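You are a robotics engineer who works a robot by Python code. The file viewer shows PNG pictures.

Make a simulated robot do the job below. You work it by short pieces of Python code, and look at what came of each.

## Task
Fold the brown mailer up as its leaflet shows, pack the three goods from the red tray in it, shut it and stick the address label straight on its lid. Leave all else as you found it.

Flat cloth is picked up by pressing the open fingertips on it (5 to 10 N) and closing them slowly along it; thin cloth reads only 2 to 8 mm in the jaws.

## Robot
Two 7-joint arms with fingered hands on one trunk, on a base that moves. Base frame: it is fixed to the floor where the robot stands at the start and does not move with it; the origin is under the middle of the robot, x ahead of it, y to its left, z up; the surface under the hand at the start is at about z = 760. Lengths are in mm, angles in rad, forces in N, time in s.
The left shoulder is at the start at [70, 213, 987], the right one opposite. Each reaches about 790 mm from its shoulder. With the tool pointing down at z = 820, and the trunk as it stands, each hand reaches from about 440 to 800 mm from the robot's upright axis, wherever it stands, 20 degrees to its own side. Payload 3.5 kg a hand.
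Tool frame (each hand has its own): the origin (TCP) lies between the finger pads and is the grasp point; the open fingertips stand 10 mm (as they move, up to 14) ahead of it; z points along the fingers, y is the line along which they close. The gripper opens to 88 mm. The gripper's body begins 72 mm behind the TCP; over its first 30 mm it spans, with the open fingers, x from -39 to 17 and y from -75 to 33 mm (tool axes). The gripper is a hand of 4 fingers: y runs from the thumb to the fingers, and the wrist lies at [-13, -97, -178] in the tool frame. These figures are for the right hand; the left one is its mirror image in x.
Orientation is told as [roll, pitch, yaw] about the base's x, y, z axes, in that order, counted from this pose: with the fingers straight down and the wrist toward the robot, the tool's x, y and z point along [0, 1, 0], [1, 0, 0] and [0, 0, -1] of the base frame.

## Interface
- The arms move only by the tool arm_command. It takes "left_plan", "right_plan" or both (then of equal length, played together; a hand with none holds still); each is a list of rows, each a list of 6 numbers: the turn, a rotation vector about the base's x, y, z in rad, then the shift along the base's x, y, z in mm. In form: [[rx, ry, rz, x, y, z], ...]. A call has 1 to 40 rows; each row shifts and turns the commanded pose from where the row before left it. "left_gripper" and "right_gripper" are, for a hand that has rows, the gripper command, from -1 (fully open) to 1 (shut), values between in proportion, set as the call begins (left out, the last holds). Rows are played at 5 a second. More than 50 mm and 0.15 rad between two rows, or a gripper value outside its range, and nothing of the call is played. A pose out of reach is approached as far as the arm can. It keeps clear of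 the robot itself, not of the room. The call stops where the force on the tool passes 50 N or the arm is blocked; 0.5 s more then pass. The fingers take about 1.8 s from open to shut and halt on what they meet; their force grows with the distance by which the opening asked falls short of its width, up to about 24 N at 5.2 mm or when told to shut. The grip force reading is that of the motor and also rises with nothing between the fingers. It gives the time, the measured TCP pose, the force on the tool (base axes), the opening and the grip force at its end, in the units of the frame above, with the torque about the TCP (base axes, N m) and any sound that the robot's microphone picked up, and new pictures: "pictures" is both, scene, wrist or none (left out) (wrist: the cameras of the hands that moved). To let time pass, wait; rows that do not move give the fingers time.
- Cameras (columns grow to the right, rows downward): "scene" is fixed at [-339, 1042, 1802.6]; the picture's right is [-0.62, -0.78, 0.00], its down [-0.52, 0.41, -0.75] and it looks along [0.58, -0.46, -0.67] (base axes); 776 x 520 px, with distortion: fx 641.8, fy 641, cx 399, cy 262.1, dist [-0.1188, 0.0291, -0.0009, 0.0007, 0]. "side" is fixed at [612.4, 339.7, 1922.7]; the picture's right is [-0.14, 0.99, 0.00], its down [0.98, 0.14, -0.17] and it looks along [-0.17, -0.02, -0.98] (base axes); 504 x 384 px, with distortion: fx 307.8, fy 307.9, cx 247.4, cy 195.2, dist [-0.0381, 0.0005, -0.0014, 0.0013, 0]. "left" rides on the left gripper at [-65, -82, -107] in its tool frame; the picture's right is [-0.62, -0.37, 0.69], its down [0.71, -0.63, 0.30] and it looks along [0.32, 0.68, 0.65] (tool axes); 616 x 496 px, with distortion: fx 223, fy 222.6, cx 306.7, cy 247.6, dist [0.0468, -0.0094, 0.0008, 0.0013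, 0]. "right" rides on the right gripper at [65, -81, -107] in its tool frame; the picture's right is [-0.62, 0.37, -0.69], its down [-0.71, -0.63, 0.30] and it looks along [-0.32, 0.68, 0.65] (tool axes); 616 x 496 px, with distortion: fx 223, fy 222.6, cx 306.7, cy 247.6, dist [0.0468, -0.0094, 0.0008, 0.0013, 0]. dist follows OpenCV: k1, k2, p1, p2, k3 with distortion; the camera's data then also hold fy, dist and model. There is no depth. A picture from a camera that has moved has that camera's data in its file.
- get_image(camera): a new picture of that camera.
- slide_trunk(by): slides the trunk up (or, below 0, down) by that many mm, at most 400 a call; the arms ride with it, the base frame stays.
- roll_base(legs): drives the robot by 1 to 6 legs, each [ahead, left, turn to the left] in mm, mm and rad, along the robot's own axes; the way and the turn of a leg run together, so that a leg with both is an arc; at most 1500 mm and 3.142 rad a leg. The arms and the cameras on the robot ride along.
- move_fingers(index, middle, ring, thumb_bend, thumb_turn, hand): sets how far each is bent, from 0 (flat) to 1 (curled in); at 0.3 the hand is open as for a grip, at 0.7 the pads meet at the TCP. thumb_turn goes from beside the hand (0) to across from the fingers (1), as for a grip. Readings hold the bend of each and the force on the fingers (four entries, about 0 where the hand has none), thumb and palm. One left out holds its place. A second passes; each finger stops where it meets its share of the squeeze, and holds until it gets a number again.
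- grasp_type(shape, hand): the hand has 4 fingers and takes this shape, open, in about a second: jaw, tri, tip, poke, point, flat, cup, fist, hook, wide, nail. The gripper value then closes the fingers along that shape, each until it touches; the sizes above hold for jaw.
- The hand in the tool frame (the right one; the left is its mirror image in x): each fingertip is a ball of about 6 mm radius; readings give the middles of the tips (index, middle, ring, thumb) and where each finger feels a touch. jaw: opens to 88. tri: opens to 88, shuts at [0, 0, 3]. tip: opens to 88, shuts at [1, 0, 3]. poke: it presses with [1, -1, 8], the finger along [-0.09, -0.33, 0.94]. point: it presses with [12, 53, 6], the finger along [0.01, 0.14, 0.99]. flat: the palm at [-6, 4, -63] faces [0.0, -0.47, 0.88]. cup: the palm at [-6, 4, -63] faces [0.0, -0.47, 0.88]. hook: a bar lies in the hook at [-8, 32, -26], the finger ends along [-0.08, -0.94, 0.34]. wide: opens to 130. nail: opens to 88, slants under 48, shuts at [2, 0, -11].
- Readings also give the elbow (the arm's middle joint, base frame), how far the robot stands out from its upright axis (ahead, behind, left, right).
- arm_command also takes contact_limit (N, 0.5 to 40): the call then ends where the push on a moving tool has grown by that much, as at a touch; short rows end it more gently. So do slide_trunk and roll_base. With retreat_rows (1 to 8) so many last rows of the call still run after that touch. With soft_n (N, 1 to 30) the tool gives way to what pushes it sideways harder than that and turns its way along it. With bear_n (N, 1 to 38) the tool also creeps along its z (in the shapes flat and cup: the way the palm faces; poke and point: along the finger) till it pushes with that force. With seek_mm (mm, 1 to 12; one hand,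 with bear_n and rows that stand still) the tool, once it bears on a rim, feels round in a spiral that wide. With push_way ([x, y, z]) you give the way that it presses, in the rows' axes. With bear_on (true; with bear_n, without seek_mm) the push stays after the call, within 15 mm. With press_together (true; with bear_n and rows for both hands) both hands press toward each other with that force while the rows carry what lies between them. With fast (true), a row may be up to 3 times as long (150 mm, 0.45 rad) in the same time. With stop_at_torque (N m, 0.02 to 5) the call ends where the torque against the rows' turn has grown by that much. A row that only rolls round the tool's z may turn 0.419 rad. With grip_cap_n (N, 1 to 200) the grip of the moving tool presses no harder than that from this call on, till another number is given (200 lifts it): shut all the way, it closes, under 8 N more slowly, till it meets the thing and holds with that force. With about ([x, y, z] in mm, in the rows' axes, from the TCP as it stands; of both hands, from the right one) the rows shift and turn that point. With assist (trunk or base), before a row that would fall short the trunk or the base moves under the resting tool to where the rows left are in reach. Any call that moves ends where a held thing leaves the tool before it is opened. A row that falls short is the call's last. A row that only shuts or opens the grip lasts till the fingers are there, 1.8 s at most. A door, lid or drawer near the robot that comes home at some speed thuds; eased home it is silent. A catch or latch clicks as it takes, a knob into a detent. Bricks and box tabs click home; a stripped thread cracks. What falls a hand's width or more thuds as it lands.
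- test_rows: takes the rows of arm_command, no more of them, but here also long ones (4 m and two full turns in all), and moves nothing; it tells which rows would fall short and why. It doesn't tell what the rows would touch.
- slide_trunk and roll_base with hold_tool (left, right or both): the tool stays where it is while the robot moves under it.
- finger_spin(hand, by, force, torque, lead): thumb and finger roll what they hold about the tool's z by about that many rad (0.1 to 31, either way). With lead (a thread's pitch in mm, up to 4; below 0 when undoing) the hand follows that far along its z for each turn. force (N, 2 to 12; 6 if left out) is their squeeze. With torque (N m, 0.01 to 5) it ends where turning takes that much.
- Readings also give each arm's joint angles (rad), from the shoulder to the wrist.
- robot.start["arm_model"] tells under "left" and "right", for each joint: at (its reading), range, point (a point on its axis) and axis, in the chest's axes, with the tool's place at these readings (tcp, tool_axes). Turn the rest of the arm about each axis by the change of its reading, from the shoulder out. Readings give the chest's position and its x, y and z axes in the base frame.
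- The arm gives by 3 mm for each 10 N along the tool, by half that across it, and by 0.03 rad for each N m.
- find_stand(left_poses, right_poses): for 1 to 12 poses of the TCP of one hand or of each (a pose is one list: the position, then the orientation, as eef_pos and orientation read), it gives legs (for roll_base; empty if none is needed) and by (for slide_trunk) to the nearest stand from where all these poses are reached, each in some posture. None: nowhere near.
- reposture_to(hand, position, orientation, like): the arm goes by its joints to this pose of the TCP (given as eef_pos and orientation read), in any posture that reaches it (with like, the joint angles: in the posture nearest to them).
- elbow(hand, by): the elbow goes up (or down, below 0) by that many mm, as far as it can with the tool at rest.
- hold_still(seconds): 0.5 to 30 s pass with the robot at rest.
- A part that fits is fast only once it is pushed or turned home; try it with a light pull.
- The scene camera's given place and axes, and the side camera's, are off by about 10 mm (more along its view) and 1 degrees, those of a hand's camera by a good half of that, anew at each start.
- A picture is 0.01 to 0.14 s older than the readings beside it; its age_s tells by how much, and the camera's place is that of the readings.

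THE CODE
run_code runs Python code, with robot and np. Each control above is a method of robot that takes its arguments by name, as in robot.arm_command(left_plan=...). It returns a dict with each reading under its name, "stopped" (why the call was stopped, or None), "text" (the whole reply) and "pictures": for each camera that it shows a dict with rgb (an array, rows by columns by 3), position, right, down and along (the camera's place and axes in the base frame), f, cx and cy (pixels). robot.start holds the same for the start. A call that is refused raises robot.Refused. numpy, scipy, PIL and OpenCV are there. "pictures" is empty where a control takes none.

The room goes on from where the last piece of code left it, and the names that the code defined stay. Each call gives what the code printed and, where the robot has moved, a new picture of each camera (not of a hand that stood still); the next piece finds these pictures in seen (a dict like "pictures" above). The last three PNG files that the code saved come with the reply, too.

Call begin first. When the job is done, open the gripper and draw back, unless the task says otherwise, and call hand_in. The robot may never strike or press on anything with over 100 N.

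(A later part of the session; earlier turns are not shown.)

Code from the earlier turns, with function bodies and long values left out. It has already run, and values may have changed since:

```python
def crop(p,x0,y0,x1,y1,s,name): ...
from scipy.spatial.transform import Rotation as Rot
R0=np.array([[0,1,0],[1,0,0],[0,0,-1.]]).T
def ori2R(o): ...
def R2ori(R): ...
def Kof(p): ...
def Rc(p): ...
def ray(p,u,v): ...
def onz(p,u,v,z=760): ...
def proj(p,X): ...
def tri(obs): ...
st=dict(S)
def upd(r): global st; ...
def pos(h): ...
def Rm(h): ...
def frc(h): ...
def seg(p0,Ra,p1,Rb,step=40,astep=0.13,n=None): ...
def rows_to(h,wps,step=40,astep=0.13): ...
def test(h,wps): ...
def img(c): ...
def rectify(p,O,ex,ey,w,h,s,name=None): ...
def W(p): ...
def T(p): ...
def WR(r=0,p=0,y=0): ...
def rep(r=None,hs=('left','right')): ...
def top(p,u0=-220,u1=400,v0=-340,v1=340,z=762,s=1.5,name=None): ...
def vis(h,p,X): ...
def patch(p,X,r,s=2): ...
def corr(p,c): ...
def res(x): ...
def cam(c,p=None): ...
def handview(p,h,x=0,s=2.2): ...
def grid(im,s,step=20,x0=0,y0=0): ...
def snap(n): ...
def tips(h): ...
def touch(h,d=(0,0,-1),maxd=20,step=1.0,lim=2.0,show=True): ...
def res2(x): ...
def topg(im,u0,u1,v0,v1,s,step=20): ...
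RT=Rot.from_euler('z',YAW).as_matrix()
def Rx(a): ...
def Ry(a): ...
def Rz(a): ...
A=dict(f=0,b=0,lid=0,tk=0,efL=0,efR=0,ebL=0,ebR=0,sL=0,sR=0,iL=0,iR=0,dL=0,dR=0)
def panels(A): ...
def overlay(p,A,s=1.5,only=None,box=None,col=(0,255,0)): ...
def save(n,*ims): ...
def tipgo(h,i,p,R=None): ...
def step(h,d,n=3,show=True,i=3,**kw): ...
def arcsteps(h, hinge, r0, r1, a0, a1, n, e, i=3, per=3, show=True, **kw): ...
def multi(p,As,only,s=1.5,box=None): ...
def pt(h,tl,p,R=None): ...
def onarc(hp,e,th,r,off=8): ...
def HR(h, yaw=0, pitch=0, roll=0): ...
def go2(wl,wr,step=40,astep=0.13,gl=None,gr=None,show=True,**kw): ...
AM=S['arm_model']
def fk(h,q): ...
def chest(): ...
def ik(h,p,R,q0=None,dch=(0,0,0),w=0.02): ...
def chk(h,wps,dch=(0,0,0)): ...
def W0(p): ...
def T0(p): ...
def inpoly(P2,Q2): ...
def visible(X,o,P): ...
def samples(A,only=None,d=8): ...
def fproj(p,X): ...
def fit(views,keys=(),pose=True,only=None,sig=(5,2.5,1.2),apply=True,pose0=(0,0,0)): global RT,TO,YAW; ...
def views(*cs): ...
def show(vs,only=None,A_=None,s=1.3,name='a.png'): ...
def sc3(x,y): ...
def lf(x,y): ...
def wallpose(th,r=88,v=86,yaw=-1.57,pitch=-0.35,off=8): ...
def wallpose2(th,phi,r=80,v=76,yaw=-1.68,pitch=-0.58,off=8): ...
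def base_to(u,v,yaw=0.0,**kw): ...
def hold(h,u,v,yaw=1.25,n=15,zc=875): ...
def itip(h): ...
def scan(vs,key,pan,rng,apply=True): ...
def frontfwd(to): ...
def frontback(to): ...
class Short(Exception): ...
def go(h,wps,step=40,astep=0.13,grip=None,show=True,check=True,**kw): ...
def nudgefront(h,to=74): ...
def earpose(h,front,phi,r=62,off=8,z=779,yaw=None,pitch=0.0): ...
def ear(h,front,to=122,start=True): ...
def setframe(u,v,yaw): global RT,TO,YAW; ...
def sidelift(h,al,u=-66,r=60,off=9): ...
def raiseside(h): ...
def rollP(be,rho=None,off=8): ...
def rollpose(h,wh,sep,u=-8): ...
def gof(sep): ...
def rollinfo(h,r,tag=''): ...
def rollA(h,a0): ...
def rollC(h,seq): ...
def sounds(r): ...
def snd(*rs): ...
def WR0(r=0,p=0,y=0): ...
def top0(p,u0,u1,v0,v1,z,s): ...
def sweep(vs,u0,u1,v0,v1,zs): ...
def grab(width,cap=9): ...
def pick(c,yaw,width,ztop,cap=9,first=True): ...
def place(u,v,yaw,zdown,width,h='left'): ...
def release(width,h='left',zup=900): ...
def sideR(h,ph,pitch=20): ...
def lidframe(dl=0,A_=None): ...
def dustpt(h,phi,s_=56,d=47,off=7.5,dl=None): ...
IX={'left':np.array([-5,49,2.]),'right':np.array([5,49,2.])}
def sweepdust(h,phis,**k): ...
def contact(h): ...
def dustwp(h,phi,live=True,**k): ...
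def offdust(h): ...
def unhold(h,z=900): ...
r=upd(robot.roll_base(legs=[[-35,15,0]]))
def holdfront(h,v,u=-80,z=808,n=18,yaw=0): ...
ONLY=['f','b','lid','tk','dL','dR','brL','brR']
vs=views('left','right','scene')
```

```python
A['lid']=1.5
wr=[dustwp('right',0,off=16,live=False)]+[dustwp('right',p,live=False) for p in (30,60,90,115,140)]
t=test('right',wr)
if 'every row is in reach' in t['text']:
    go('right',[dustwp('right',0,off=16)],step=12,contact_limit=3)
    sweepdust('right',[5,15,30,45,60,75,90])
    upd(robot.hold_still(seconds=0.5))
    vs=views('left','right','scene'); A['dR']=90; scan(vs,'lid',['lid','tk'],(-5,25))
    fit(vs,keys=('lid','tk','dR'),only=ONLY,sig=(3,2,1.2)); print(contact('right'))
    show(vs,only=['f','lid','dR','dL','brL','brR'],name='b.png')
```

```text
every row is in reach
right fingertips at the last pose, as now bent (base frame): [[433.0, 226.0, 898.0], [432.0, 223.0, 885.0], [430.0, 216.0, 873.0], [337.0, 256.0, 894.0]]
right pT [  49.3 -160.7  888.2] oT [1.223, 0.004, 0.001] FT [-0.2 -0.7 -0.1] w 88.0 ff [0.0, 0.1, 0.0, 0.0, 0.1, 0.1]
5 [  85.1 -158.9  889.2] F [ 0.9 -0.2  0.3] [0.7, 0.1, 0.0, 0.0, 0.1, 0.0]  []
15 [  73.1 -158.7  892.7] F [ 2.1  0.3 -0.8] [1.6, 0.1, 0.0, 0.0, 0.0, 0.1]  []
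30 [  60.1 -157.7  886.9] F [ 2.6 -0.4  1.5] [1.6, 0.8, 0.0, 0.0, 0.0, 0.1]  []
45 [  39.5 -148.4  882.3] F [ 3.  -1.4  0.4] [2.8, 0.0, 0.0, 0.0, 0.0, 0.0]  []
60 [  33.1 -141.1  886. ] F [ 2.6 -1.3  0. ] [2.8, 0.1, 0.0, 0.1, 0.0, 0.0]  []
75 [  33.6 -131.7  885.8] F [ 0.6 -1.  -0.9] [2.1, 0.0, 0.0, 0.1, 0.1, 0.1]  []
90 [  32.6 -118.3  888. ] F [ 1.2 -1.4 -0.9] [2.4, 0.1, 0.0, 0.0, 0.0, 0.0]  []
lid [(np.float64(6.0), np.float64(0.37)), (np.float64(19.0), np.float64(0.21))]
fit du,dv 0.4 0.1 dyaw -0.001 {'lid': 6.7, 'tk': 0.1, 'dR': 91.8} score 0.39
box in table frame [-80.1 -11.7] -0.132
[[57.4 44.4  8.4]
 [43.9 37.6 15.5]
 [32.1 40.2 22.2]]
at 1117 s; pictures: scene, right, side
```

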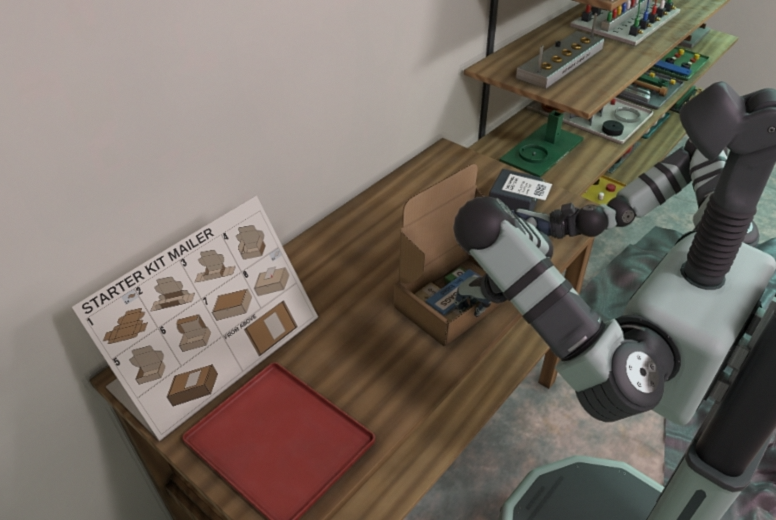

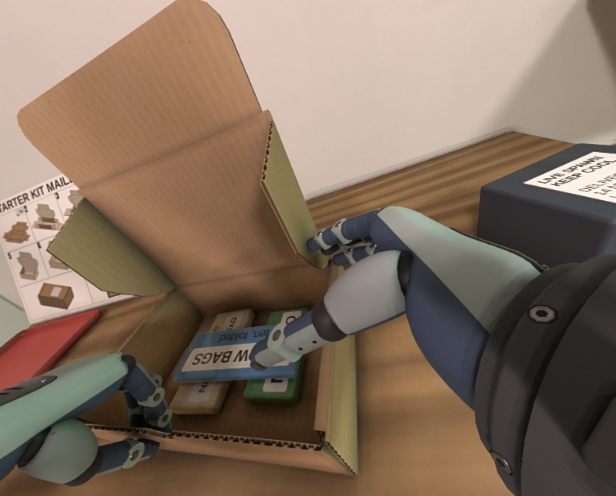

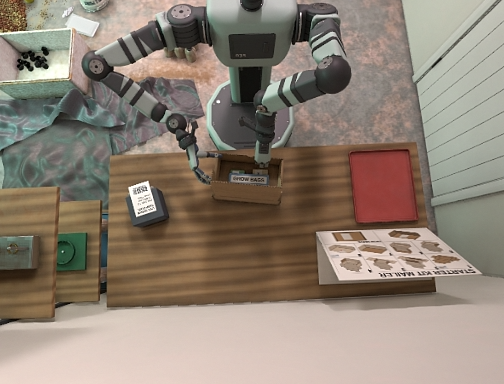

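```python
A['lid']=2
for ph,dl in ((102,2),(115,-1),(127,-3),(134,-4)): sweepdust('right',[ph],dl=dl,d=45,s_=58)
upd(robot.hold_still(seconds=0.5))
vs=views('left','right','scene'); A['dR']=134; A['lid']=0; fit(vs,keys=('lid','tk','dR'),only=ONLY,sig=(3,2,1.2)); print(contact('right'))
vs=offdust('right'); show(vs,only=['f','lid','tk','dR','dL','brL','brR'],name='b.png')
```

```text
102 [  34.5 -111.1  892.8] F [-0.9 -2.6 -1.3] [2.4, 0.1, 0.0, 0.0, 0.1, 0.1]  []
115 [ 38.6 -98.5 893.3] F [-0.6 -3.1 -2.5] [2.6, 0.0, 0.1, 0.1, 0.0, 0.1]  []
127 [ 45.  -92.6 894.8] F [-1.3 -1.6 -0.2] [2.7, 0.0, 0.0, 0.0, 0.0, 0.0]  []
134 [ 48.7 -84.9 897.7] F [-1.6 -3.4  0.7] [3.1, 0.1, 0.1, 0.1, 0.0, 0.1]  []
fit du,dv 1.5 1.7 dyaw 0.014 {'lid': -0.4, 'tk': 2.9, 'dR': 137.6} score 0.42
box in table frame [-78.3 -10.2] -0.118
[[58.8 44.7 10.5]
 [47.8 33.  11.9]
 [35.7 29.8 17.8]]
lid [(np.float64(2.0), np.float64(0.41))]
dR [(np.float64(93.0), np.float64(0.35))]
fit du,dv 0.1 0.3 dyaw 0.004 {'lid': 1.3, 'tk': 3.0, 'dR': 92.8} score 0.41
box in table frame [-78.2  -9.9] -0.114
at 1126 s; pictures: scene, right, side
```

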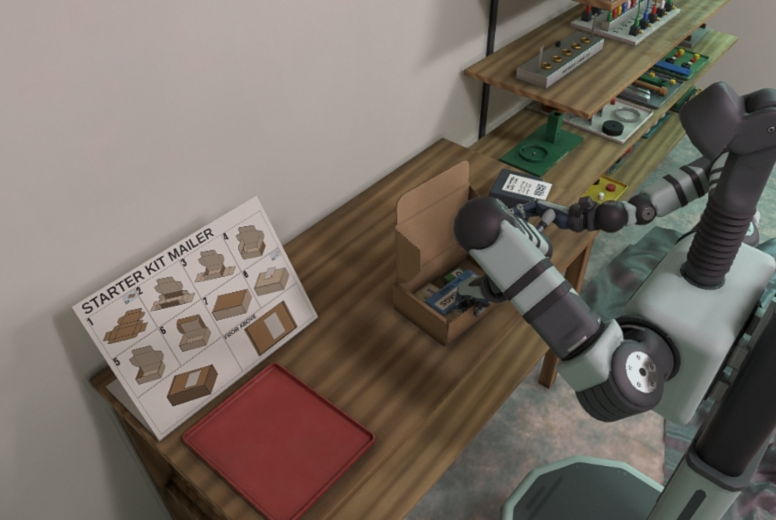

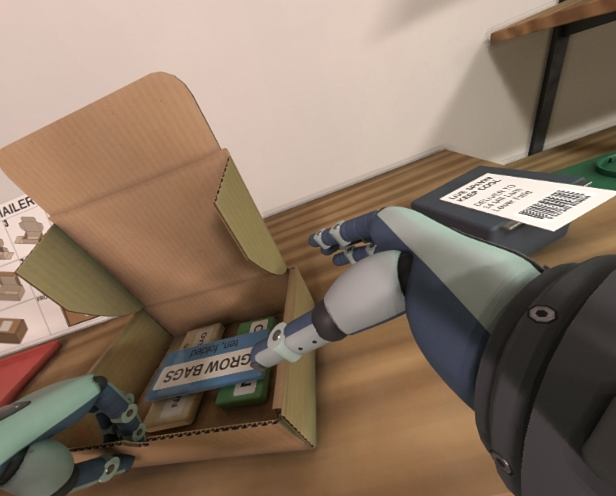

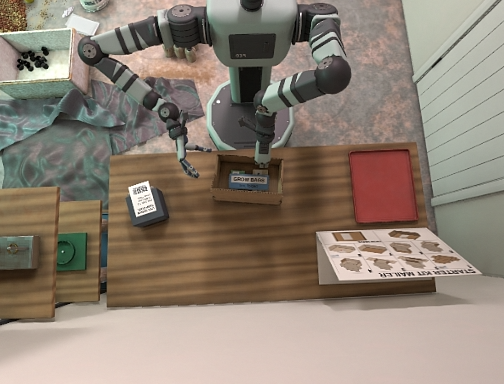

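```python
A['lid']=2
go('right',[dustwp('right',90,off=18,dl=0,s_=58,d=45)],step=12,show=False)
for ph,dl in ((102,0),(118,-1),(130,-3),(139,-5)): sweepdust('right',[ph],dl=dl,d=45,s_=58)
vs=views('left','right','scene'); A['dR']=139; A['lid']=-1; fit(vs,keys=('lid','tk','dR'),only=ONLY,sig=(3,2,1.2)); print(contact('right'))
vs=offdust('right'); show(vs,only=['f','lid','tk','dR','dL','brL','brR'],name='b.png')
```

```text
102 [  37.8 -112.6  892.4] F [0.2 0.7 0.3] [0.3, 0.0, 0.0, 0.0, 0.0, 0.0]  []
118 [ 41.6 -96.9 894.5] F [-0.8 -2.2 -0.6] [1.6, 0.0, 0.0, 0.0, 0.0, 0.0]  []
130 [ 40.  -86.4 894. ] F [-1.1 -1.6  0.1] [1.6, 0.0, 0.1, 0.0, 0.0, 0.1]  []
139 [ 53.  -83.4 896.8] F [-2.  -2.   0.9] [0.0, 2.6, 0.0, 0.1, 0.1, 0.0]  []
fit du,dv 0.7 -0.5 dyaw -0.004 {'lid': -5.4, 'tk': 4.9, 'dR': 137.6} score 0.43
box in table frame [-77.6 -10.5] -0.118
[[57.6 47.1  8.1]
 [45.7 35.4  8.7]
 [33.5 31.4 13.8]]
lid [(np.float64(-5.0), np.float64(0.43)), (np.float64(11.0), np.float64(0.19))]
dR [(np.float64(99.0), np.float64(0.38))]
fit du,dv 0.8 0.4 dyaw 0.001 {'lid': -4.7, 'tk': 5.1, 'dR': 98.7} score 0.43
box in table frame [-76.8 -10.2] -0.117
at 1136 s; pictures: scene, side
```

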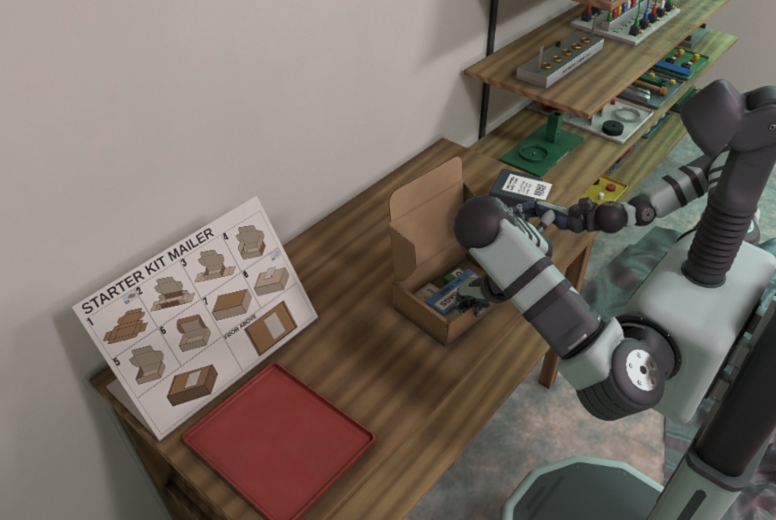

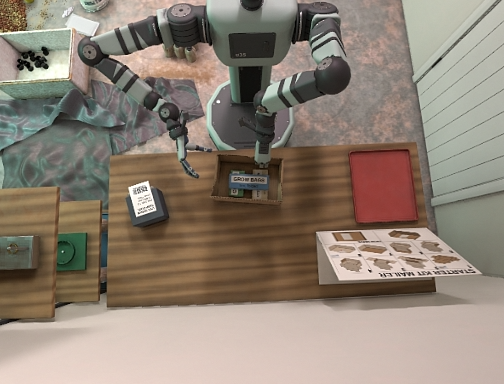

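```python
unhold('left')
go('left',[(W([-90,120,925]),WR(0,0,-0.3)),(W([-60,240,915]),sideR('left',15,35))],step=30,grip=-1)
def pitchR(p,yaw=0):  # p deg: tool z from down toward +u
    return RT@Rot.from_euler('z',yaw).as_matrix()@Rot.from_euler('y',-np.radians(p)).as_matrix()@R0
print(RT.T@pitchR(90))
def tuckpt(phi,lean,r=40,v=0,off=0):
    o,_,_=lidframe(); l=np.radians(-lean); H=o+152*np.array([-np.sin(l),0,np.cos(l)]); t=l+np.radians(phi)
    return H+r*np.array([-np.sin(t),0,np.cos(t)])+off*np.array([np.cos(t),0,np.sin(t)])+[0,v,0]
def tuckwp(phi,lean,delta,r=40,v=-10): return (W(tuckpt(phi,lean,r,v)),pitchR(phi-lean+delta))
wr=[(W([-20,-160,1010]),pitchR(40,0.4)),(W([20,-60,1090]),pitchR(20,0.1)),(W([107,-10,1085]),pitchR(3)),tuckwp(3,7.6,7),tuckwp(30,7,12),tuckwp(60,8,0),tuckwp(90,10,-10),tuckwp(112,10,-17)]
test('right',wr); chk('right',wr); print(T(chest()[0]))
```

```text
left pT [-59.5 240.1 919. ] oT [-0.96, -0.006, 0.262] FT [ 0.  -0.9 -0.4] w 81.3 ff [0.1, 0.1, 0.0, 0.1, 0.0, 0.1]
[[ 0.  0.  1.]
 [ 1.  0.  0.]
 [ 0.  1. -0.]]
right hand would fall short: row 7, 8 (row 7: the arm would meet the robot's body; short by 17.0 mm and 0.297 rad; another posture of the arm reaches the last pose; with assist the robot looks for a place from which the rows are in reach)
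right fingertips at the last pose, as now bent (base frame): [[446.0, 303.0, 1025.0], [449.0, 289.0, 1025.0], [446.0, 275.0, 1026.0], [437.0, 297.0, 925.0]]
right [ -20. -160. 1010.] err 0 0.00 [2.11, 1.32, 1.23, 2.5, 0.55, 0.72, -1.03] elbow [-313.  -502.6 1111.3]
right [  20.  -60. 1090.] err 0 0.00 [2.6, 0.37, 1.09, 1.93, 1.11, 0.13, -0.05] elbow [-263.1 -300.2 1304.6]
right [ 107.  -10. 1085.] err 0 0.00 [2.42, -0.09, 0.8, 1.05, 0.98, -0.48, -0.28] elbow [-226.3 -167.8 1274.8]
right [ 105.   -10.  1024.9] err 0 0.00 [2.35, -0.03, 0.85, 1.21, 0.96, -0.31, -0.2] elbow [-208.4 -183.5 1260.4]
right [  84.5  -10.  1022.1] err 0 0.00 [2.39, 0.01, 0.91, 1.79, 1.09, 0.54, 0.27] elbow [-216.9 -195.5 1272.2]
right [  71.3  -10.  1009.6] err 0 0.00 [2.37, -0.29, 0.71, 1.9, 1.36, 0.8, 0.86] elbow [-228.8 -113.8 1251.9]
right [ 68.6 -10.  991. ] err 6 0.22 [2.28, -0.4, 0.56, 1.9, 1.47, 0.95, 1.12] elbow [-222.9  -85.  1222.1]
right [ 68.9 -10.  975.8] err 14 0.46 [2.21, -0.4, 0.48, 1.87, 1.47, 1.1, 1.13] elbow [-211.1  -85.8 1206. ]
[-514.3  -25.9 1067.7]
at 1144 s; pictures: scene, left, side
```

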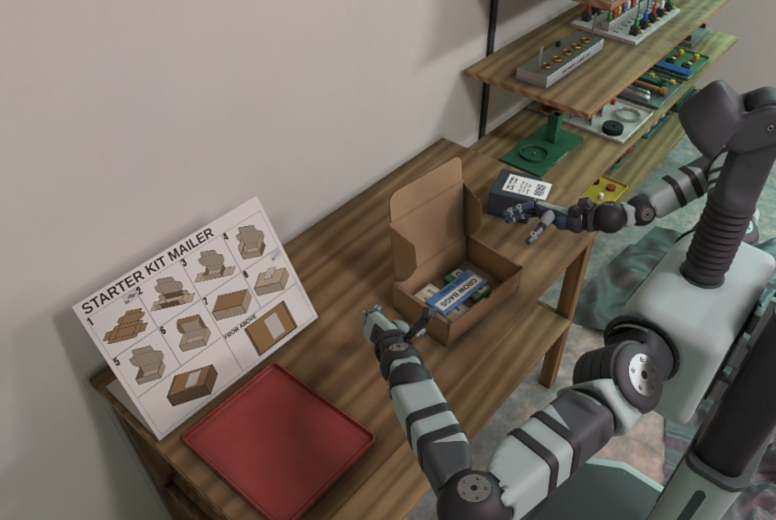

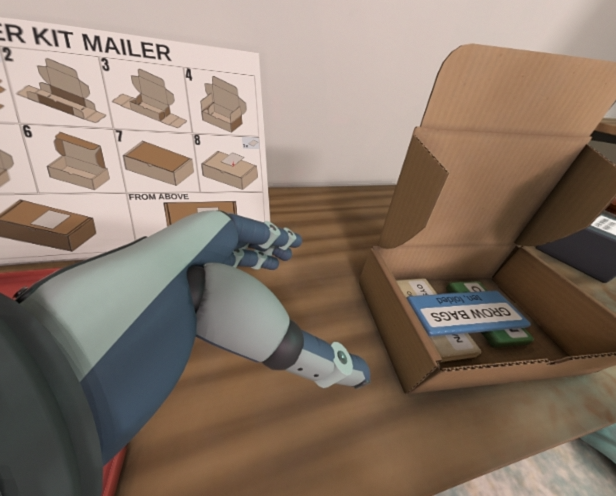

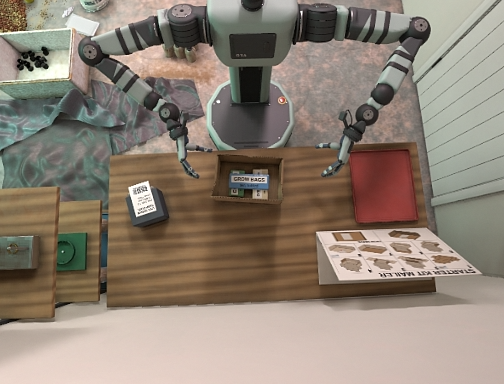

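```python
path=[(W([107,-10,1080]),pitchR(5)),tuckwp(3,7.6,7),tuckwp(30,7,12),tuckwp(60,8,0),tuckwp(90,10,-10),tuckwp(112,10,-17)]
lo,hi=np.array(AM['right']['range']).T
for dch in [(0,0,0),(0,150,0),(0,0,-100),(0,120,-100),(30,120,-150),(0,230,-100)]:
    for seed in ([1.0,0.5,0.3,1.9,0,0,-1.0],[1.6,1.2,1.0,1.9,0,0,-1.2]):
        q=np.array(seed);out=[]
        for p,R in path[::-1]:
            q,e,a,el=ik('right',p,R,q,dch); out.append((e,a,np.minimum(q-lo,hi-q).min(),q,el))
        print(dch,'err',round(max(o[0] for o in out)),round(max(o[1] for o in out),2),'margin',[round(o[2],2) for o in out],'\n   end',out[0][3].round(2),out[0][4],'start',out[-1][3].round(2),out[-1][4])
print(st['right_joint angles'])
```

```text
(0, 0, 0) err 4 0.13 margin [np.float64(0.0), np.float64(0.0), np.float64(0.38), np.float64(0.36), np.float64(0.0), np.float64(0.0)] 
   end [ 0.8  0.2  1.7  1.6 -1.5  0.2 -3. ] [-212.  -246.2  865.3] start [ 1.4 -0.1  2.6  1.3 -0.5  1.9 -3. ] [-143.7 -157.2 1033.1]
(0, 0, 0) err 1 0.03 margin [np.float64(0.0), np.float64(0.19), np.float64(0.39), np.float64(0.36), np.float64(0.0), np.float64(0.0)] 
   end [ 1.9 -0.   0.6  1.8  0.   2.  -0.6] [-148.  -180.9 1149.2] start [ 1.4 -0.1  2.6  1.3 -0.5  1.9 -3. ] [-143.7 -157.2 1033.1]
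(0, 150, 0) err 5 0.24 margin [np.float64(0.11), np.float64(0.0), np.float64(0.28), np.float64(0.0), np.float64(0.0), np.float64(0.0)] 
   end [ 0.6  0.7  2.   1.9 -1.2  0.2 -2.9] [-269.5 -225.7  862. ] start [ 1.3  0.2  2.6  1.6 -0.5  2.  -3. ] [-140.8 -113.2 1001.9]
(0, 150, 0) err 5 0.24 margin [np.float64(0.1), np.float64(0.0), np.float64(0.28), np.float64(0.0), np.float64(0.0), np.float64(0.0)] 
   end [ 0.6  0.6  2.   1.9 -1.2  0.2 -2.9] [-270.  -225.5  861.4] start [ 1.3  0.2  2.6  1.6 -0.5  2.  -3. ] [-140.8 -113.2 1001.9]
(0, 0, -100) err 3 0.14 margin [np.float64(0.1), np.float64(0.31), np.float64(0.37), np.float64(0.22), np.float64(0.0), np.float64(0.0)] 
   end [ 2.1  0.1  0.8  1.9  0.2  1.9 -0.6] [-161.6 -231.  1097.4] start [ 1.7 -0.2  2.6  1.  -0.5  1.9 -3. ] [-151.4 -139.1 1017.4]
(0, 0, -100) err 3 0.14 margin [np.float64(0.09), np.float64(0.31), np.float64(0.37), np.float64(0.22), np.float64(0.0), np.float64(0.0)] 
   end [ 2.1  0.1  0.8  1.9  0.3  1.9 -0.6] [-160.1 -233.5 1094.2] start [ 1.7 -0.2  2.6  1.  -0.5  1.9 -3. ] [-151.4 -139.1 1017.4]
(0, 120, -100) err 7 0.27 margin [np.float64(0.0), np.float64(0.0), np.float64(0.32), np.float64(0.0), np.float64(0.0), np.float64(0.0)] 
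   end [ 1.1  0.7  1.6  2.1 -1.5  0.5 -3. ] [-195.1 -251.3  847.6] start [ 1.5  0.1  2.6  1.3 -0.4  2.  -3. ] [-132.3 -103.1  983.1]
(0, 120, -100) err 7 0.27 margin [np.float64(0.0), np.float64(0.0), np.float64(0.32), np.float64(0.0), np.float64(0.0), np.float64(0.0)] 
   end [ 1.1  0.7  1.6  2.1 -1.5  0.5 -3. ] [-195.1 -251.3  847.6] start [ 1.5  0.1  2.6  1.3 -0.4  2.  -3. ] [-132.3 -103.1  983.1]
(30, 120, -150) err 15 0.37 margin [np.float64(0.0), np.float64(0.0), np.float64(0.14), np.float64(0.0), np.float64(0.0), np.float64(0.0)] 
   end [ 1.2  0.8  1.6  2.2 -1.5  0.7 -3. ] [-162.3 -275.2  840.9] start [ 1.6  0.1  2.6  1.4 -0.4  2.  -3. ] [-103.6 -108.9  950.7]
(30, 120, -150) err 15 0.37 margin [np.float64(0.0), np.float64(0.0), np.float64(0.14), np.float64(0.0), np.float64(0.0), np.float64(0.0)] 
   end [ 1.2  0.8  1.6  2.2 -1.5  0.7 -3. ] [-162.3 -275.2  840.9] start [ 1.6  0.1  2.6  1.4 -0.4  2.  -3. ] [-103.6 -108.9  950.7]
(0, 230, -100) err 0 0.0 margin [np.float64(0.23), np.float64(0.25), np.float64(0.3), np.float64(0.36), np.float64(0.38), np.float64(0.31)] 
   end [ 0.9  1.   1.8  2.1 -1.2  0.5 -2.7] [-265.9 -229.4  866.4] start [ 2.6  0.3  0.6  1.1  1.  -0.6 -0.7] [-268.   -71.9 1207.4]
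(0, 230, -100) err 0 0.0 margin [np.float64(0.23), np.float64(0.25), np.float64(0.3), np.float64(0.36), np.float64(0.38), np.float64(0.31)] 
   end [ 0.9  1.   1.9  2.1 -1.2  0.5 -2.7] [-266.4 -229.3  865.3] start [ 2.6  0.3  0.6  1.1  1.  -0.6 -0.7] [-268.   -71.9 1207.4]
[1.848, 1.368, 0.675, 2.365, -0.393, 0.504, -0.513]
at 1144 s; pictures: none, as the robot has not moved
```

```python
pre=[(W([-10,-170,1010]),pitchR(35,0.5)),(W([30,-70,1090]),pitchR(20,0.1)),(W([107,-30,1085]),pitchR(8))]
for v in (-30,-60):
  for pe in (55,62,68):
    wr=pre+[tuckwp(3,7.6,12,v=v),tuckwp(25,7,10,v=v),tuckwp(55,9,-4,v=v),tuckwp(80,12,-16,v=v),(tuckwp(100,15,0,v=v)[0],pitchR(pe))]
    print(v,pe,robot.test_rows(right_plan=rows_to('right',wr,60,0.3))['text'].split('\n')[0][:200])
chk('right',wr)
```

```text
-30 55 every row is in reach
-30 62 right hand would fall short: row 17 (row 17: joint 5 at its end (1 is at the shoulder); short by 9.0 mm and 0.122 rad; another posture of the arm reaches the last pose; with assist the robot looks for
-30 68 right hand would fall short: row 17 (row 17: the arm would meet the robot's body; short by 12.0 mm and 0.227 rad; another posture of the arm reaches the last pose; with assist the robot looks for a pl
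-60 55 every row is in reach
-60 62 right hand would fall short: row 17 (row 17: joint 5 at its end (1 is at the shoulder); short by 8.0 mm and 0.105 rad; another posture of the arm reaches the last pose; with assist the robot looks for
-60 68 right hand would fall short: row 17 (row 17: the arm would meet the robot's body; short by 11.0 mm and 0.209 rad; another posture of the arm reaches the last pose; with assist the robot looks for a pl
right [ -10. -170. 1010.] err 0 0.00 [2.12, 1.35, 1.28, 2.39, 0.59, 0.45, -1.1] elbow [-321.  -506.4 1108.4]
right [  30.  -70. 1090.] err 0 0.00 [2.58, 0.4, 1.09, 1.91, 1.1, 0.14, -0.1] elbow [-259.1 -309.1 1299. ]
right [ 107.  -30. 1085.] err 0 0.00 [2.45, 0.03, 0.88, 1.24, 1.0, -0.28, -0.26] elbow [-227.  -202.8 1283.3]
right [ 105.   -60.  1024.9] err 0 0.00 [2.39, 0.16, 0.87, 1.45, 0.95, -0.11, -0.2] elbow [-212.2 -239.6 1270.6]
right [  87.8  -60.  1023.3] err 0 0.00 [2.42, 0.22, 0.9, 1.84, 1.01, 0.45, 0.07] elbow [-218.5 -255.6 1276. ]
right [  76.6  -60.  1012.3] err 0 0.00 [2.42, 0.06, 0.78, 2.0, 1.13, 0.77, 0.45] elbow [-218.9 -211.4 1276.6]
right [ 76.2 -60.  998.1] err 0 0.00 [2.37, -0.22, 0.6, 2.01, 1.33, 0.9, 0.94] elbow [-219.7 -135.4 1254.5]
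right [ 81.1 -60.  984.7] err 5 0.16 [2.25, -0.4, 0.4, 1.95, 1.47, 0.98, 1.27] elbow [-216.4  -88.1 1216.2]
at 1146 s; pictures: scene, side
```

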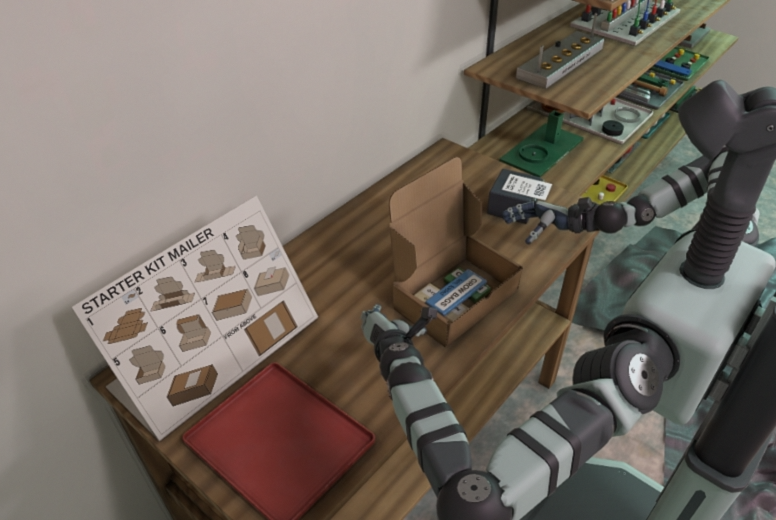

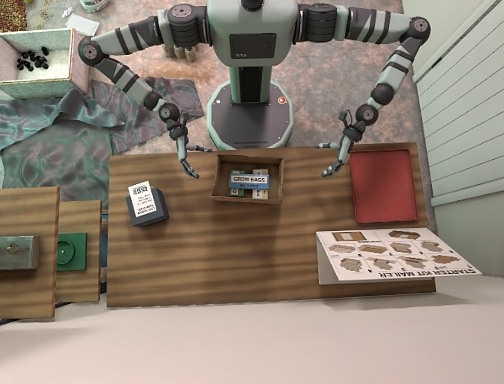

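```python
go('right',pre,step=30,grip=gof(46))
upd(robot.hold_still(seconds=0.8))
vs=views('left','right','scene'); fit(vs,keys=('f','lid','tk','dL','dR'),only=ONLY,sig=(3,2,1.2))
show(vs,only=['f','lid','tk','dR','dL','brL','brR'],name='b.png'); print(panels(A)['tk'].round(1),tips('right'))
```

```text
right pT [ 105.7  -29.6 1085.6] oT [0.01, -0.142, 0.005] FT [-0.2 -0.2  0.4] w 33.4 ff [0.0, 0.0, 0.0, 0.0, 0.1, 0.1]
fit du,dv -1.4 0.7 dyaw 0.013 {'f': 87.0, 'lid': -4.8, 'tk': 1.5, 'dL': 95.5, 'dR': 100.3} score 0.55
box in table frame [-78.1  -9.4] -0.104
[[ 102.  -108.   985. ]
 [ 107.4 -108.  1034.8]
 [ 109.1  -92.  1050.7]
 [ 109.1   92.  1050.7]
 [ 107.4  108.  1034.8]
 [ 102.   108.   985. ]] [[ 130.3  -25.6 1087.5]
 [ 130.2  -39.4 1085.3]
 [ 129.5  -53.7 1089. ]
 [  84.7  -30.8 1079.1]]
at 1155 s; pictures: scene, right, side
```

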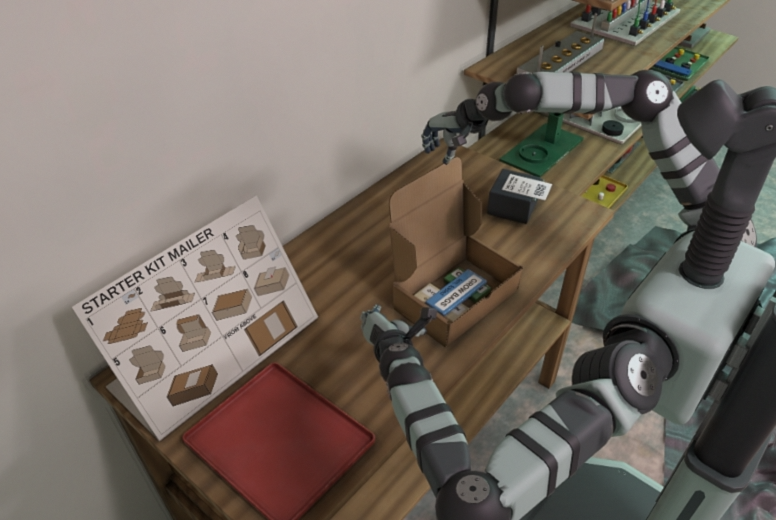

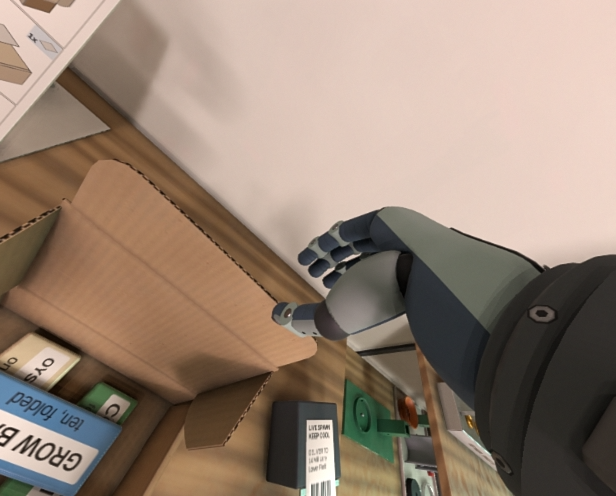

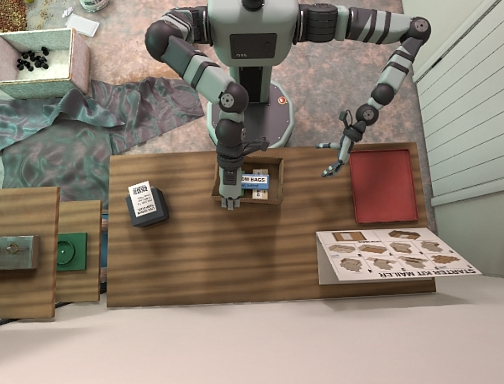

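```python
def tuckwp(phi,lean,delta,r=40,v=-20):
    R=pitchR(phi-lean+delta); return (W(tuckpt(phi,lean,r,v))-R[:,2]*3,R)
go('right',[tuckwp(1.5,7.7,9)],step=10,contact_limit=3)
r=upd(robot.arm_command(right_plan=[[0]*6]*8,right_gripper=1,grip_cap_n=200)); rep(r,('right',))
def tk_meas(g):
    vs=views('left','right','scene'); A.update(g); fit(vs,keys=('lid','tk'),only=ONLY,sig=(5,3,2,1.2)); return vs
for a in ((12,6,12),(22,6,12),(32,7,9)):
    r=go('right',[tuckwp(*a)],step=4,astep=0.06,show=False,contact_limit=14); print(a,T(pos('right')),(RT.T@frc('right')).round(1),st['right_finger forces'],r['stopped'])
    if r['stopped']: break
vs=tk_meas(dict(tk=30,lid=-4)); show(vs,only=['f','lid','tk','dR','dL','brL','brR'],name='b.png')
```

```text
right pT [ 106.2  -22.7 1026.7] oT [0.0, -0.047, -0.005] FT [-0.4 -0.4 -0.3] w 33.4 ff [0.0, 0.0, 0.0, 0.1, 0.0, 0.1]
right pT [ 106.1  -22.4 1026.6] oT [0.002, -0.047, -0.003] FT [-0.5 -0.3  0.3] w 0.2 ff [14.0, 7.0, 2.5, 0.0, 23.7, 0.0]
(12, 6, 12) [  93.7  -23.1 1028.9] [ 0.3 -0.6 -1.7] [15.3, 7.1, 3.0, 0.0, 25.5, 0.0] None
(22, 6, 12) [  84.4  -17.8 1027.3] [-0.9 -0.2  1.1] [16.2, 7.1, 3.5, 0.1, 27.5, 0.0] None
(32, 7, 9) [  80.1  -18.8 1025.7] [-0.6  3.3  5.2] [17.1, 7.6, 3.3, 0.0, 27.8, 0.0] None
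fit du,dv 11.3 17.6 dyaw -0.180 {'lid': 3.5, 'tk': 12.8} score 0.53
box in table frame [-65.1   6.9] -0.284
at 1169 s; pictures: scene, right, side
```

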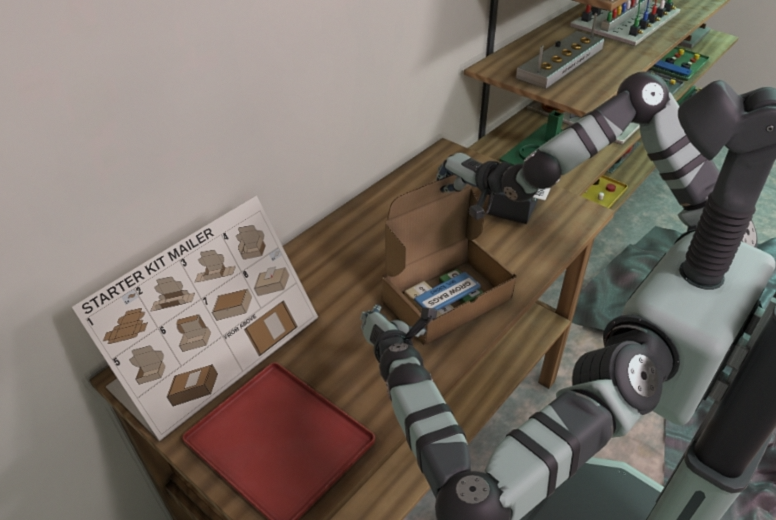

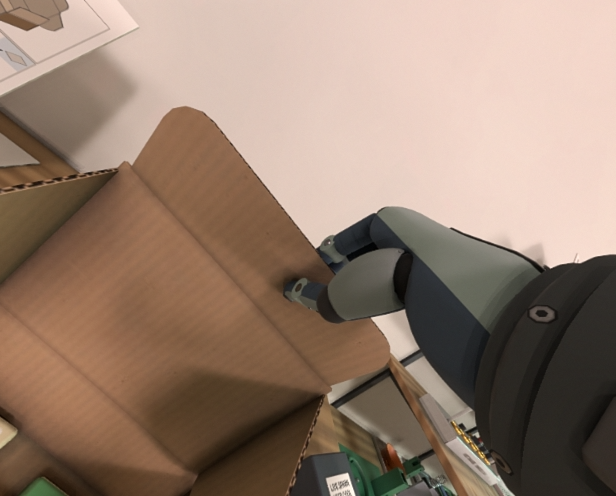

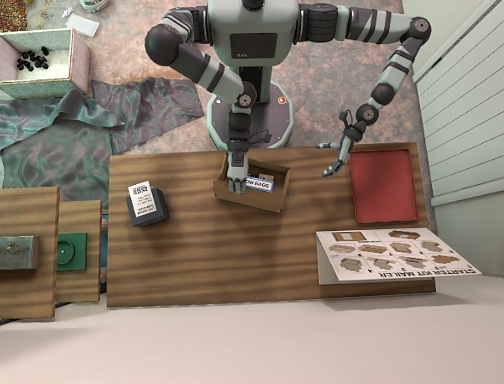

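```python
r=upd(robot.hold_still(seconds=0.6)); rep(r,('right',)); print(RT.T@np.array(r['right_mean force']), RT.T@np.array(st['right_ft_torque']))
vs=tk_meas({}); show(vs,only=['f','lid','tk','dR','dL','brL','brR','sL'],name='b.png'); print(panels(A)['tk'].round(1),tips('right'))
```

```text
right pT [  74.5  -23.8 1025.5] oT [-0.001, -0.596, 0.18] FT [-0.   1.6  4.5] w 0.2 ff [16.8, 7.8, 3.8, 0.0, 27.8, 0.0]
[-0.2  1.3  4.2] [-0.1  0.2  0.1]
fit du,dv 0.3 -0.1 dyaw -0.002 {'lid': 3.5, 'tk': 12.9} score 0.53
box in table frame [-64.9   6.8] -0.285
[[  80.  -108.   986.4]
 [  68.3 -108.  1035. ]
 [  64.5  -92.  1050.6]
 [  64.5   92.  1050.6]
 [  68.3  108.  1035. ]
 [  80.   108.   986.4]] [[  78.5  -16.7 1025.6]
 [  78.8  -30.7 1023.8]
 [  78.3  -45.9 1025.5]
 [  69.5  -23.4 1020.7]]
at 1172 s; pictures: scene, side
```

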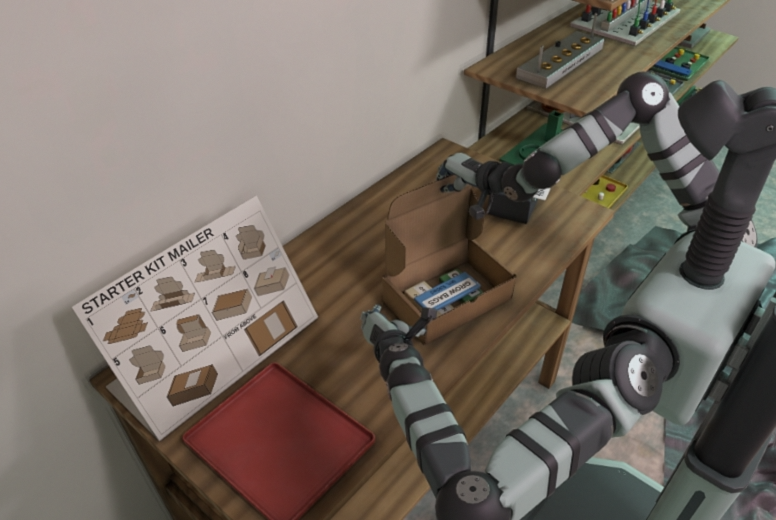

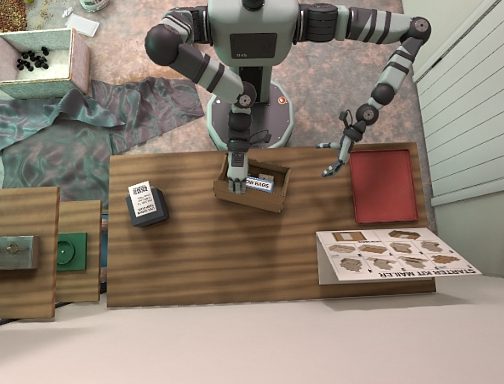

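View /workdir/runs/start0/b.png

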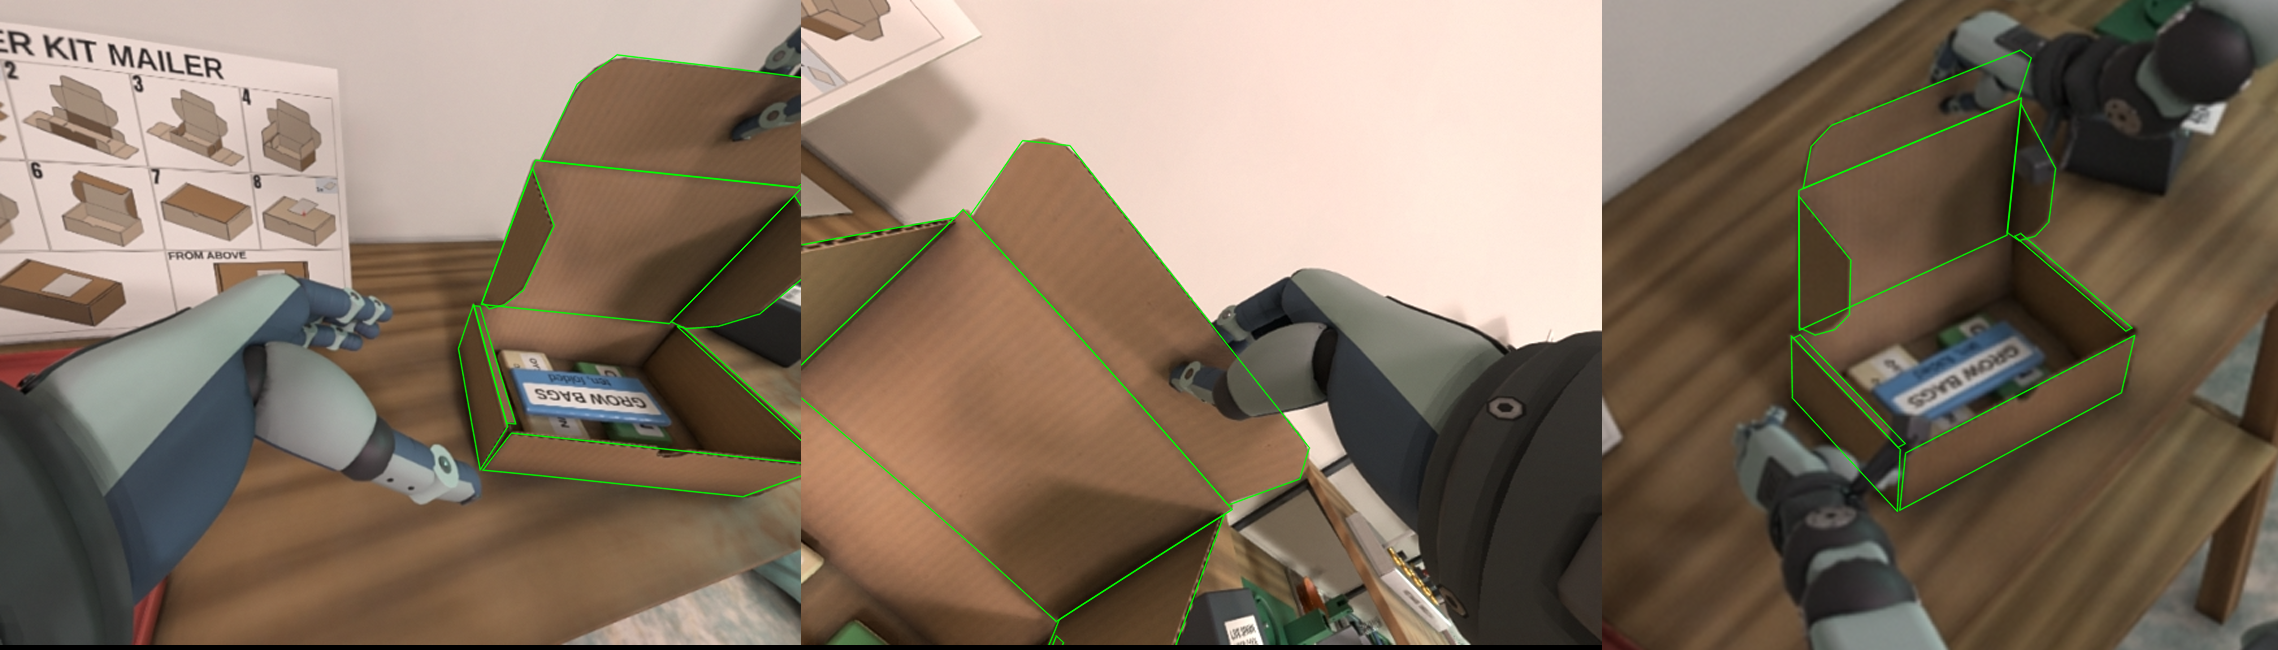

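```python
Rp0=Rm('right').copy()
def tuckwp2(phi,lean,dp,r=38,v=-23.5):
    R=Rot.from_rotvec(-RT[:,1]*np.radians(dp)).as_matrix()@Rp0; return (W(tuckpt(phi,lean,r,v)+[3,0,0])-R[:,2]*3,R)
seq=[(25,2,1),(38,4,4),(50,6,8),(62,8,12),(75,10,16),(88,13,19),(98,15,21)]
print([T(tuckwp2(*a)[0]) for a in seq]); test('right',[tuckwp2(*a) for a in seq])
for a in seq[:4]:
    r=go('right',[tuckwp2(*a)],step=2,astep=0.04,show=False,contact_limit=12); print(a,T(pos('right')),(RT.T@frc('right')).round(1),st['right_finger forces'],r['stopped'])
    if r['stopped']: break
vs=views('left','right','scene'); scan(vs,'lid',['lid','dL','dR'],(-25,25)); scan(vs,'tk',['tk'],(0,90)); vs=tk_meas({}); show(vs,only=['f','lid','tk','dR','dL','brL','brR'],name='b.png')
```

```text
[array([  73.4,  -23.8, 1023.7]), array([  72.2,  -23.8, 1019.9]), array([  72.1,  -23.8, 1015.1]), array([  72.9,  -23.8, 1009.3]), array([  74.3,  -23.8, 1002.1]), array([ 79.8, -23.8, 994.2]), array([ 83.8, -23.8, 987.6])]
every row is in reach
right fingertips at the last pose, as now bent (base frame): [[467.0, 296.0, 986.0], [466.0, 283.0, 986.0], [464.0, 268.0, 987.0], [460.0, 291.0, 978.0]]
(25, 2, 1) [  73.7  -23.5 1025.3] [-0.4  2.6  6.6] [16.7, 7.7, 3.9, 0.0, 27.3, 0.0] None
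(38, 4, 4) [  70.8  -23.  1023.7] [-1.   1.5 13.6] [16.8, 9.1, 4.6, 0.1, 26.4, 0.0] None
(50, 6, 8) [  73.   -23.9 1017.8] [ 0.1  0.7 17.5] [16.5, 10.9, 3.7, 0.1, 21.9, 0.0] None
(62, 8, 12) [  72.8  -25.7 1008.1] [ 0.3  3.2 14.3] [17.0, 13.5, 2.9, 0.1, 22.0, 0.0] None
lid [(np.float64(-6.0), np.float64(0.48)), (np.float64(25.0), np.float64(0.22))]
tk [(np.float64(64.0), np.float64(0.47)), (np.float64(90.0), np.float64(0.36)), (np.float64(53.0), np.float64(0.26))]
fit du,dv 5.0 -2.3 dyaw 0.012 {'lid': -4.3, 'tk': 62.5} score 0.51
box in table frame [-60.7   3.1] -0.273
at 1183 s; pictures: scene, right, side
```

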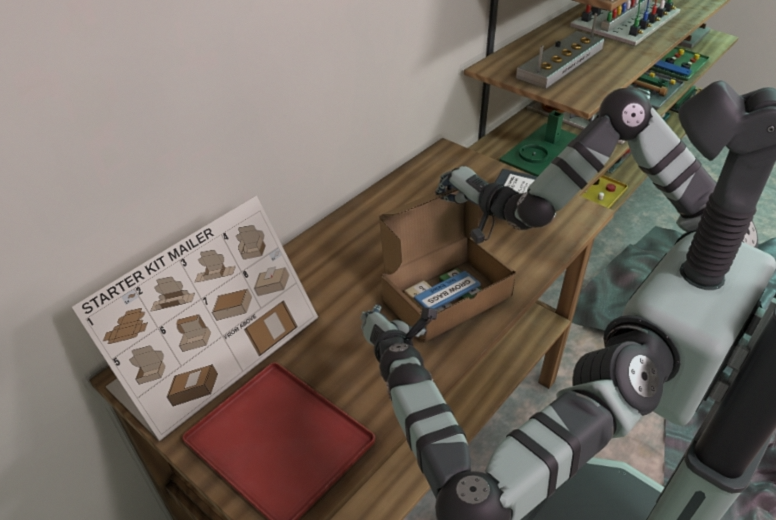

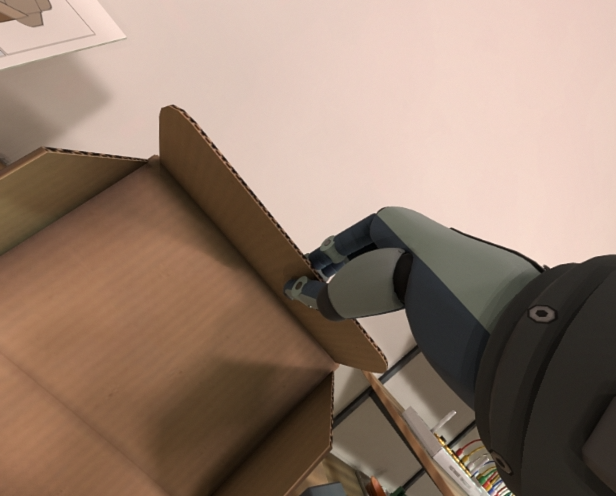

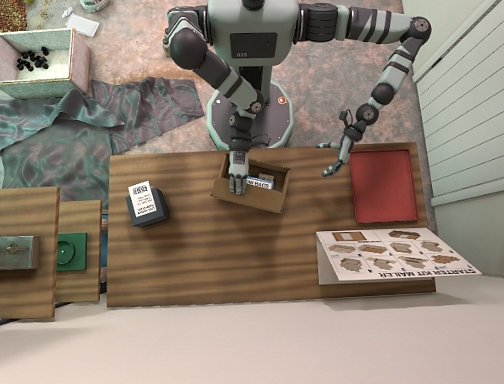

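```python
print(T(pos('right')))
def tuckwp2(phi,lean,dp,r=38,v=-23):
    R=Rot.from_rotvec(-RT[:,1]*np.radians(dp)).as_matrix()@Rp0; return (W(tuckpt(phi,lean,r,v)+[0,0,0])-R[:,2]*3,R)
for dpe in (34,30,26,22):
    seq=[(74,9,17),(86,12,17+(dpe-17)*0.45),(96,14,17+(dpe-17)*0.8),(104,15,dpe)]
    t=robot.test_rows(right_plan=rows_to('right',[tuckwp2(*a) for a in seq],60,0.3))['text'].split('\n')[0]; print(dpe,t[:150])
    if 'every row' in t: break
print([T(tuckwp2(*a)[0]) for a in seq])
for a in seq:
    r=go('right',[tuckwp2(*a)],step=2,astep=0.04,show=False,contact_limit=10); print(a,T(pos('right')),(RT.T@frc('right')).round(1),st['right_finger forces'],r['stopped'])
    if r['stopped']: break
vs=views('left','right','scene'); scan(vs,'lid',['lid','dL','dR'],(-25,10)); scan(vs,'tk',['tk'],(70,125)); vs=tk_meas({}); show(vs,only=['f','lid','tk','dR','dL','brL','brR'],name='b.png')
```

```text
[  67.5  -24.1 1008.1]
34 right hand would fall short: row 3, 4 (row 3: the arm would meet the robot's body; short by 8.0 mm and 0.105 rad; another posture of the arm reaches t
30 right hand would fall short: row 3, 4 (row 3: the arm would meet the robot's body; short by 8.0 mm and 0.087 rad; another posture of the arm reaches t
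26 right hand would fall short: row 3, 4 (row 3: the arm would meet the robot's body; short by 4.0 mm and 0.035 rad; another posture of the arm reaches t
22 every row is in reach
[array([  68.7,  -23.3, 1002.5]), array([ 74.3, -23.3, 995.4]), array([ 78.3, -23.3, 988.9]), array([ 80.5, -23.3, 983.6])]
(74, 9, 17) [  71.2  -23.7 1002. ] [ 0.3  0.3 13.3] [16.3, 17.0, 3.5, 0.0, 24.1, 0.1] None
(86, 12, 19.25) [ 72.5 -22.3 995.9] [ 1.7 -0.2 15.9] [20.4, 15.1, 5.4, 0.0, 25.4, 0.0] None
(96, 14, 21.0) [ 80.7 -22.1 991. ] [ 2.7  1.6 21.2] [24.2, 16.4, 7.6, 0.0, 27.2, 0.1] None
(104, 15, 22) [ 79.4 -24.2 988.3] [ 4.5  4.  25.1] [24.9, 19.5, 10.4, 0.0, 28.8, 0.0] None
lid [(np.float64(-12.0), np.float64(0.51)), (np.float64(8.0), np.float64(0.27))]
tk [(np.float64(94.0), np.float64(0.46)), (np.float64(107.0), np.float64(0.29)), (np.float64(117.0), np.float64(0.26))]
fit du,dv -2.5 0.1 dyaw -0.010 {'lid': -12.8, 'tk': 93.3} score 0.52
box in table frame [-63.    3.8] -0.283
at 1194 s; pictures: scene, right, side
```

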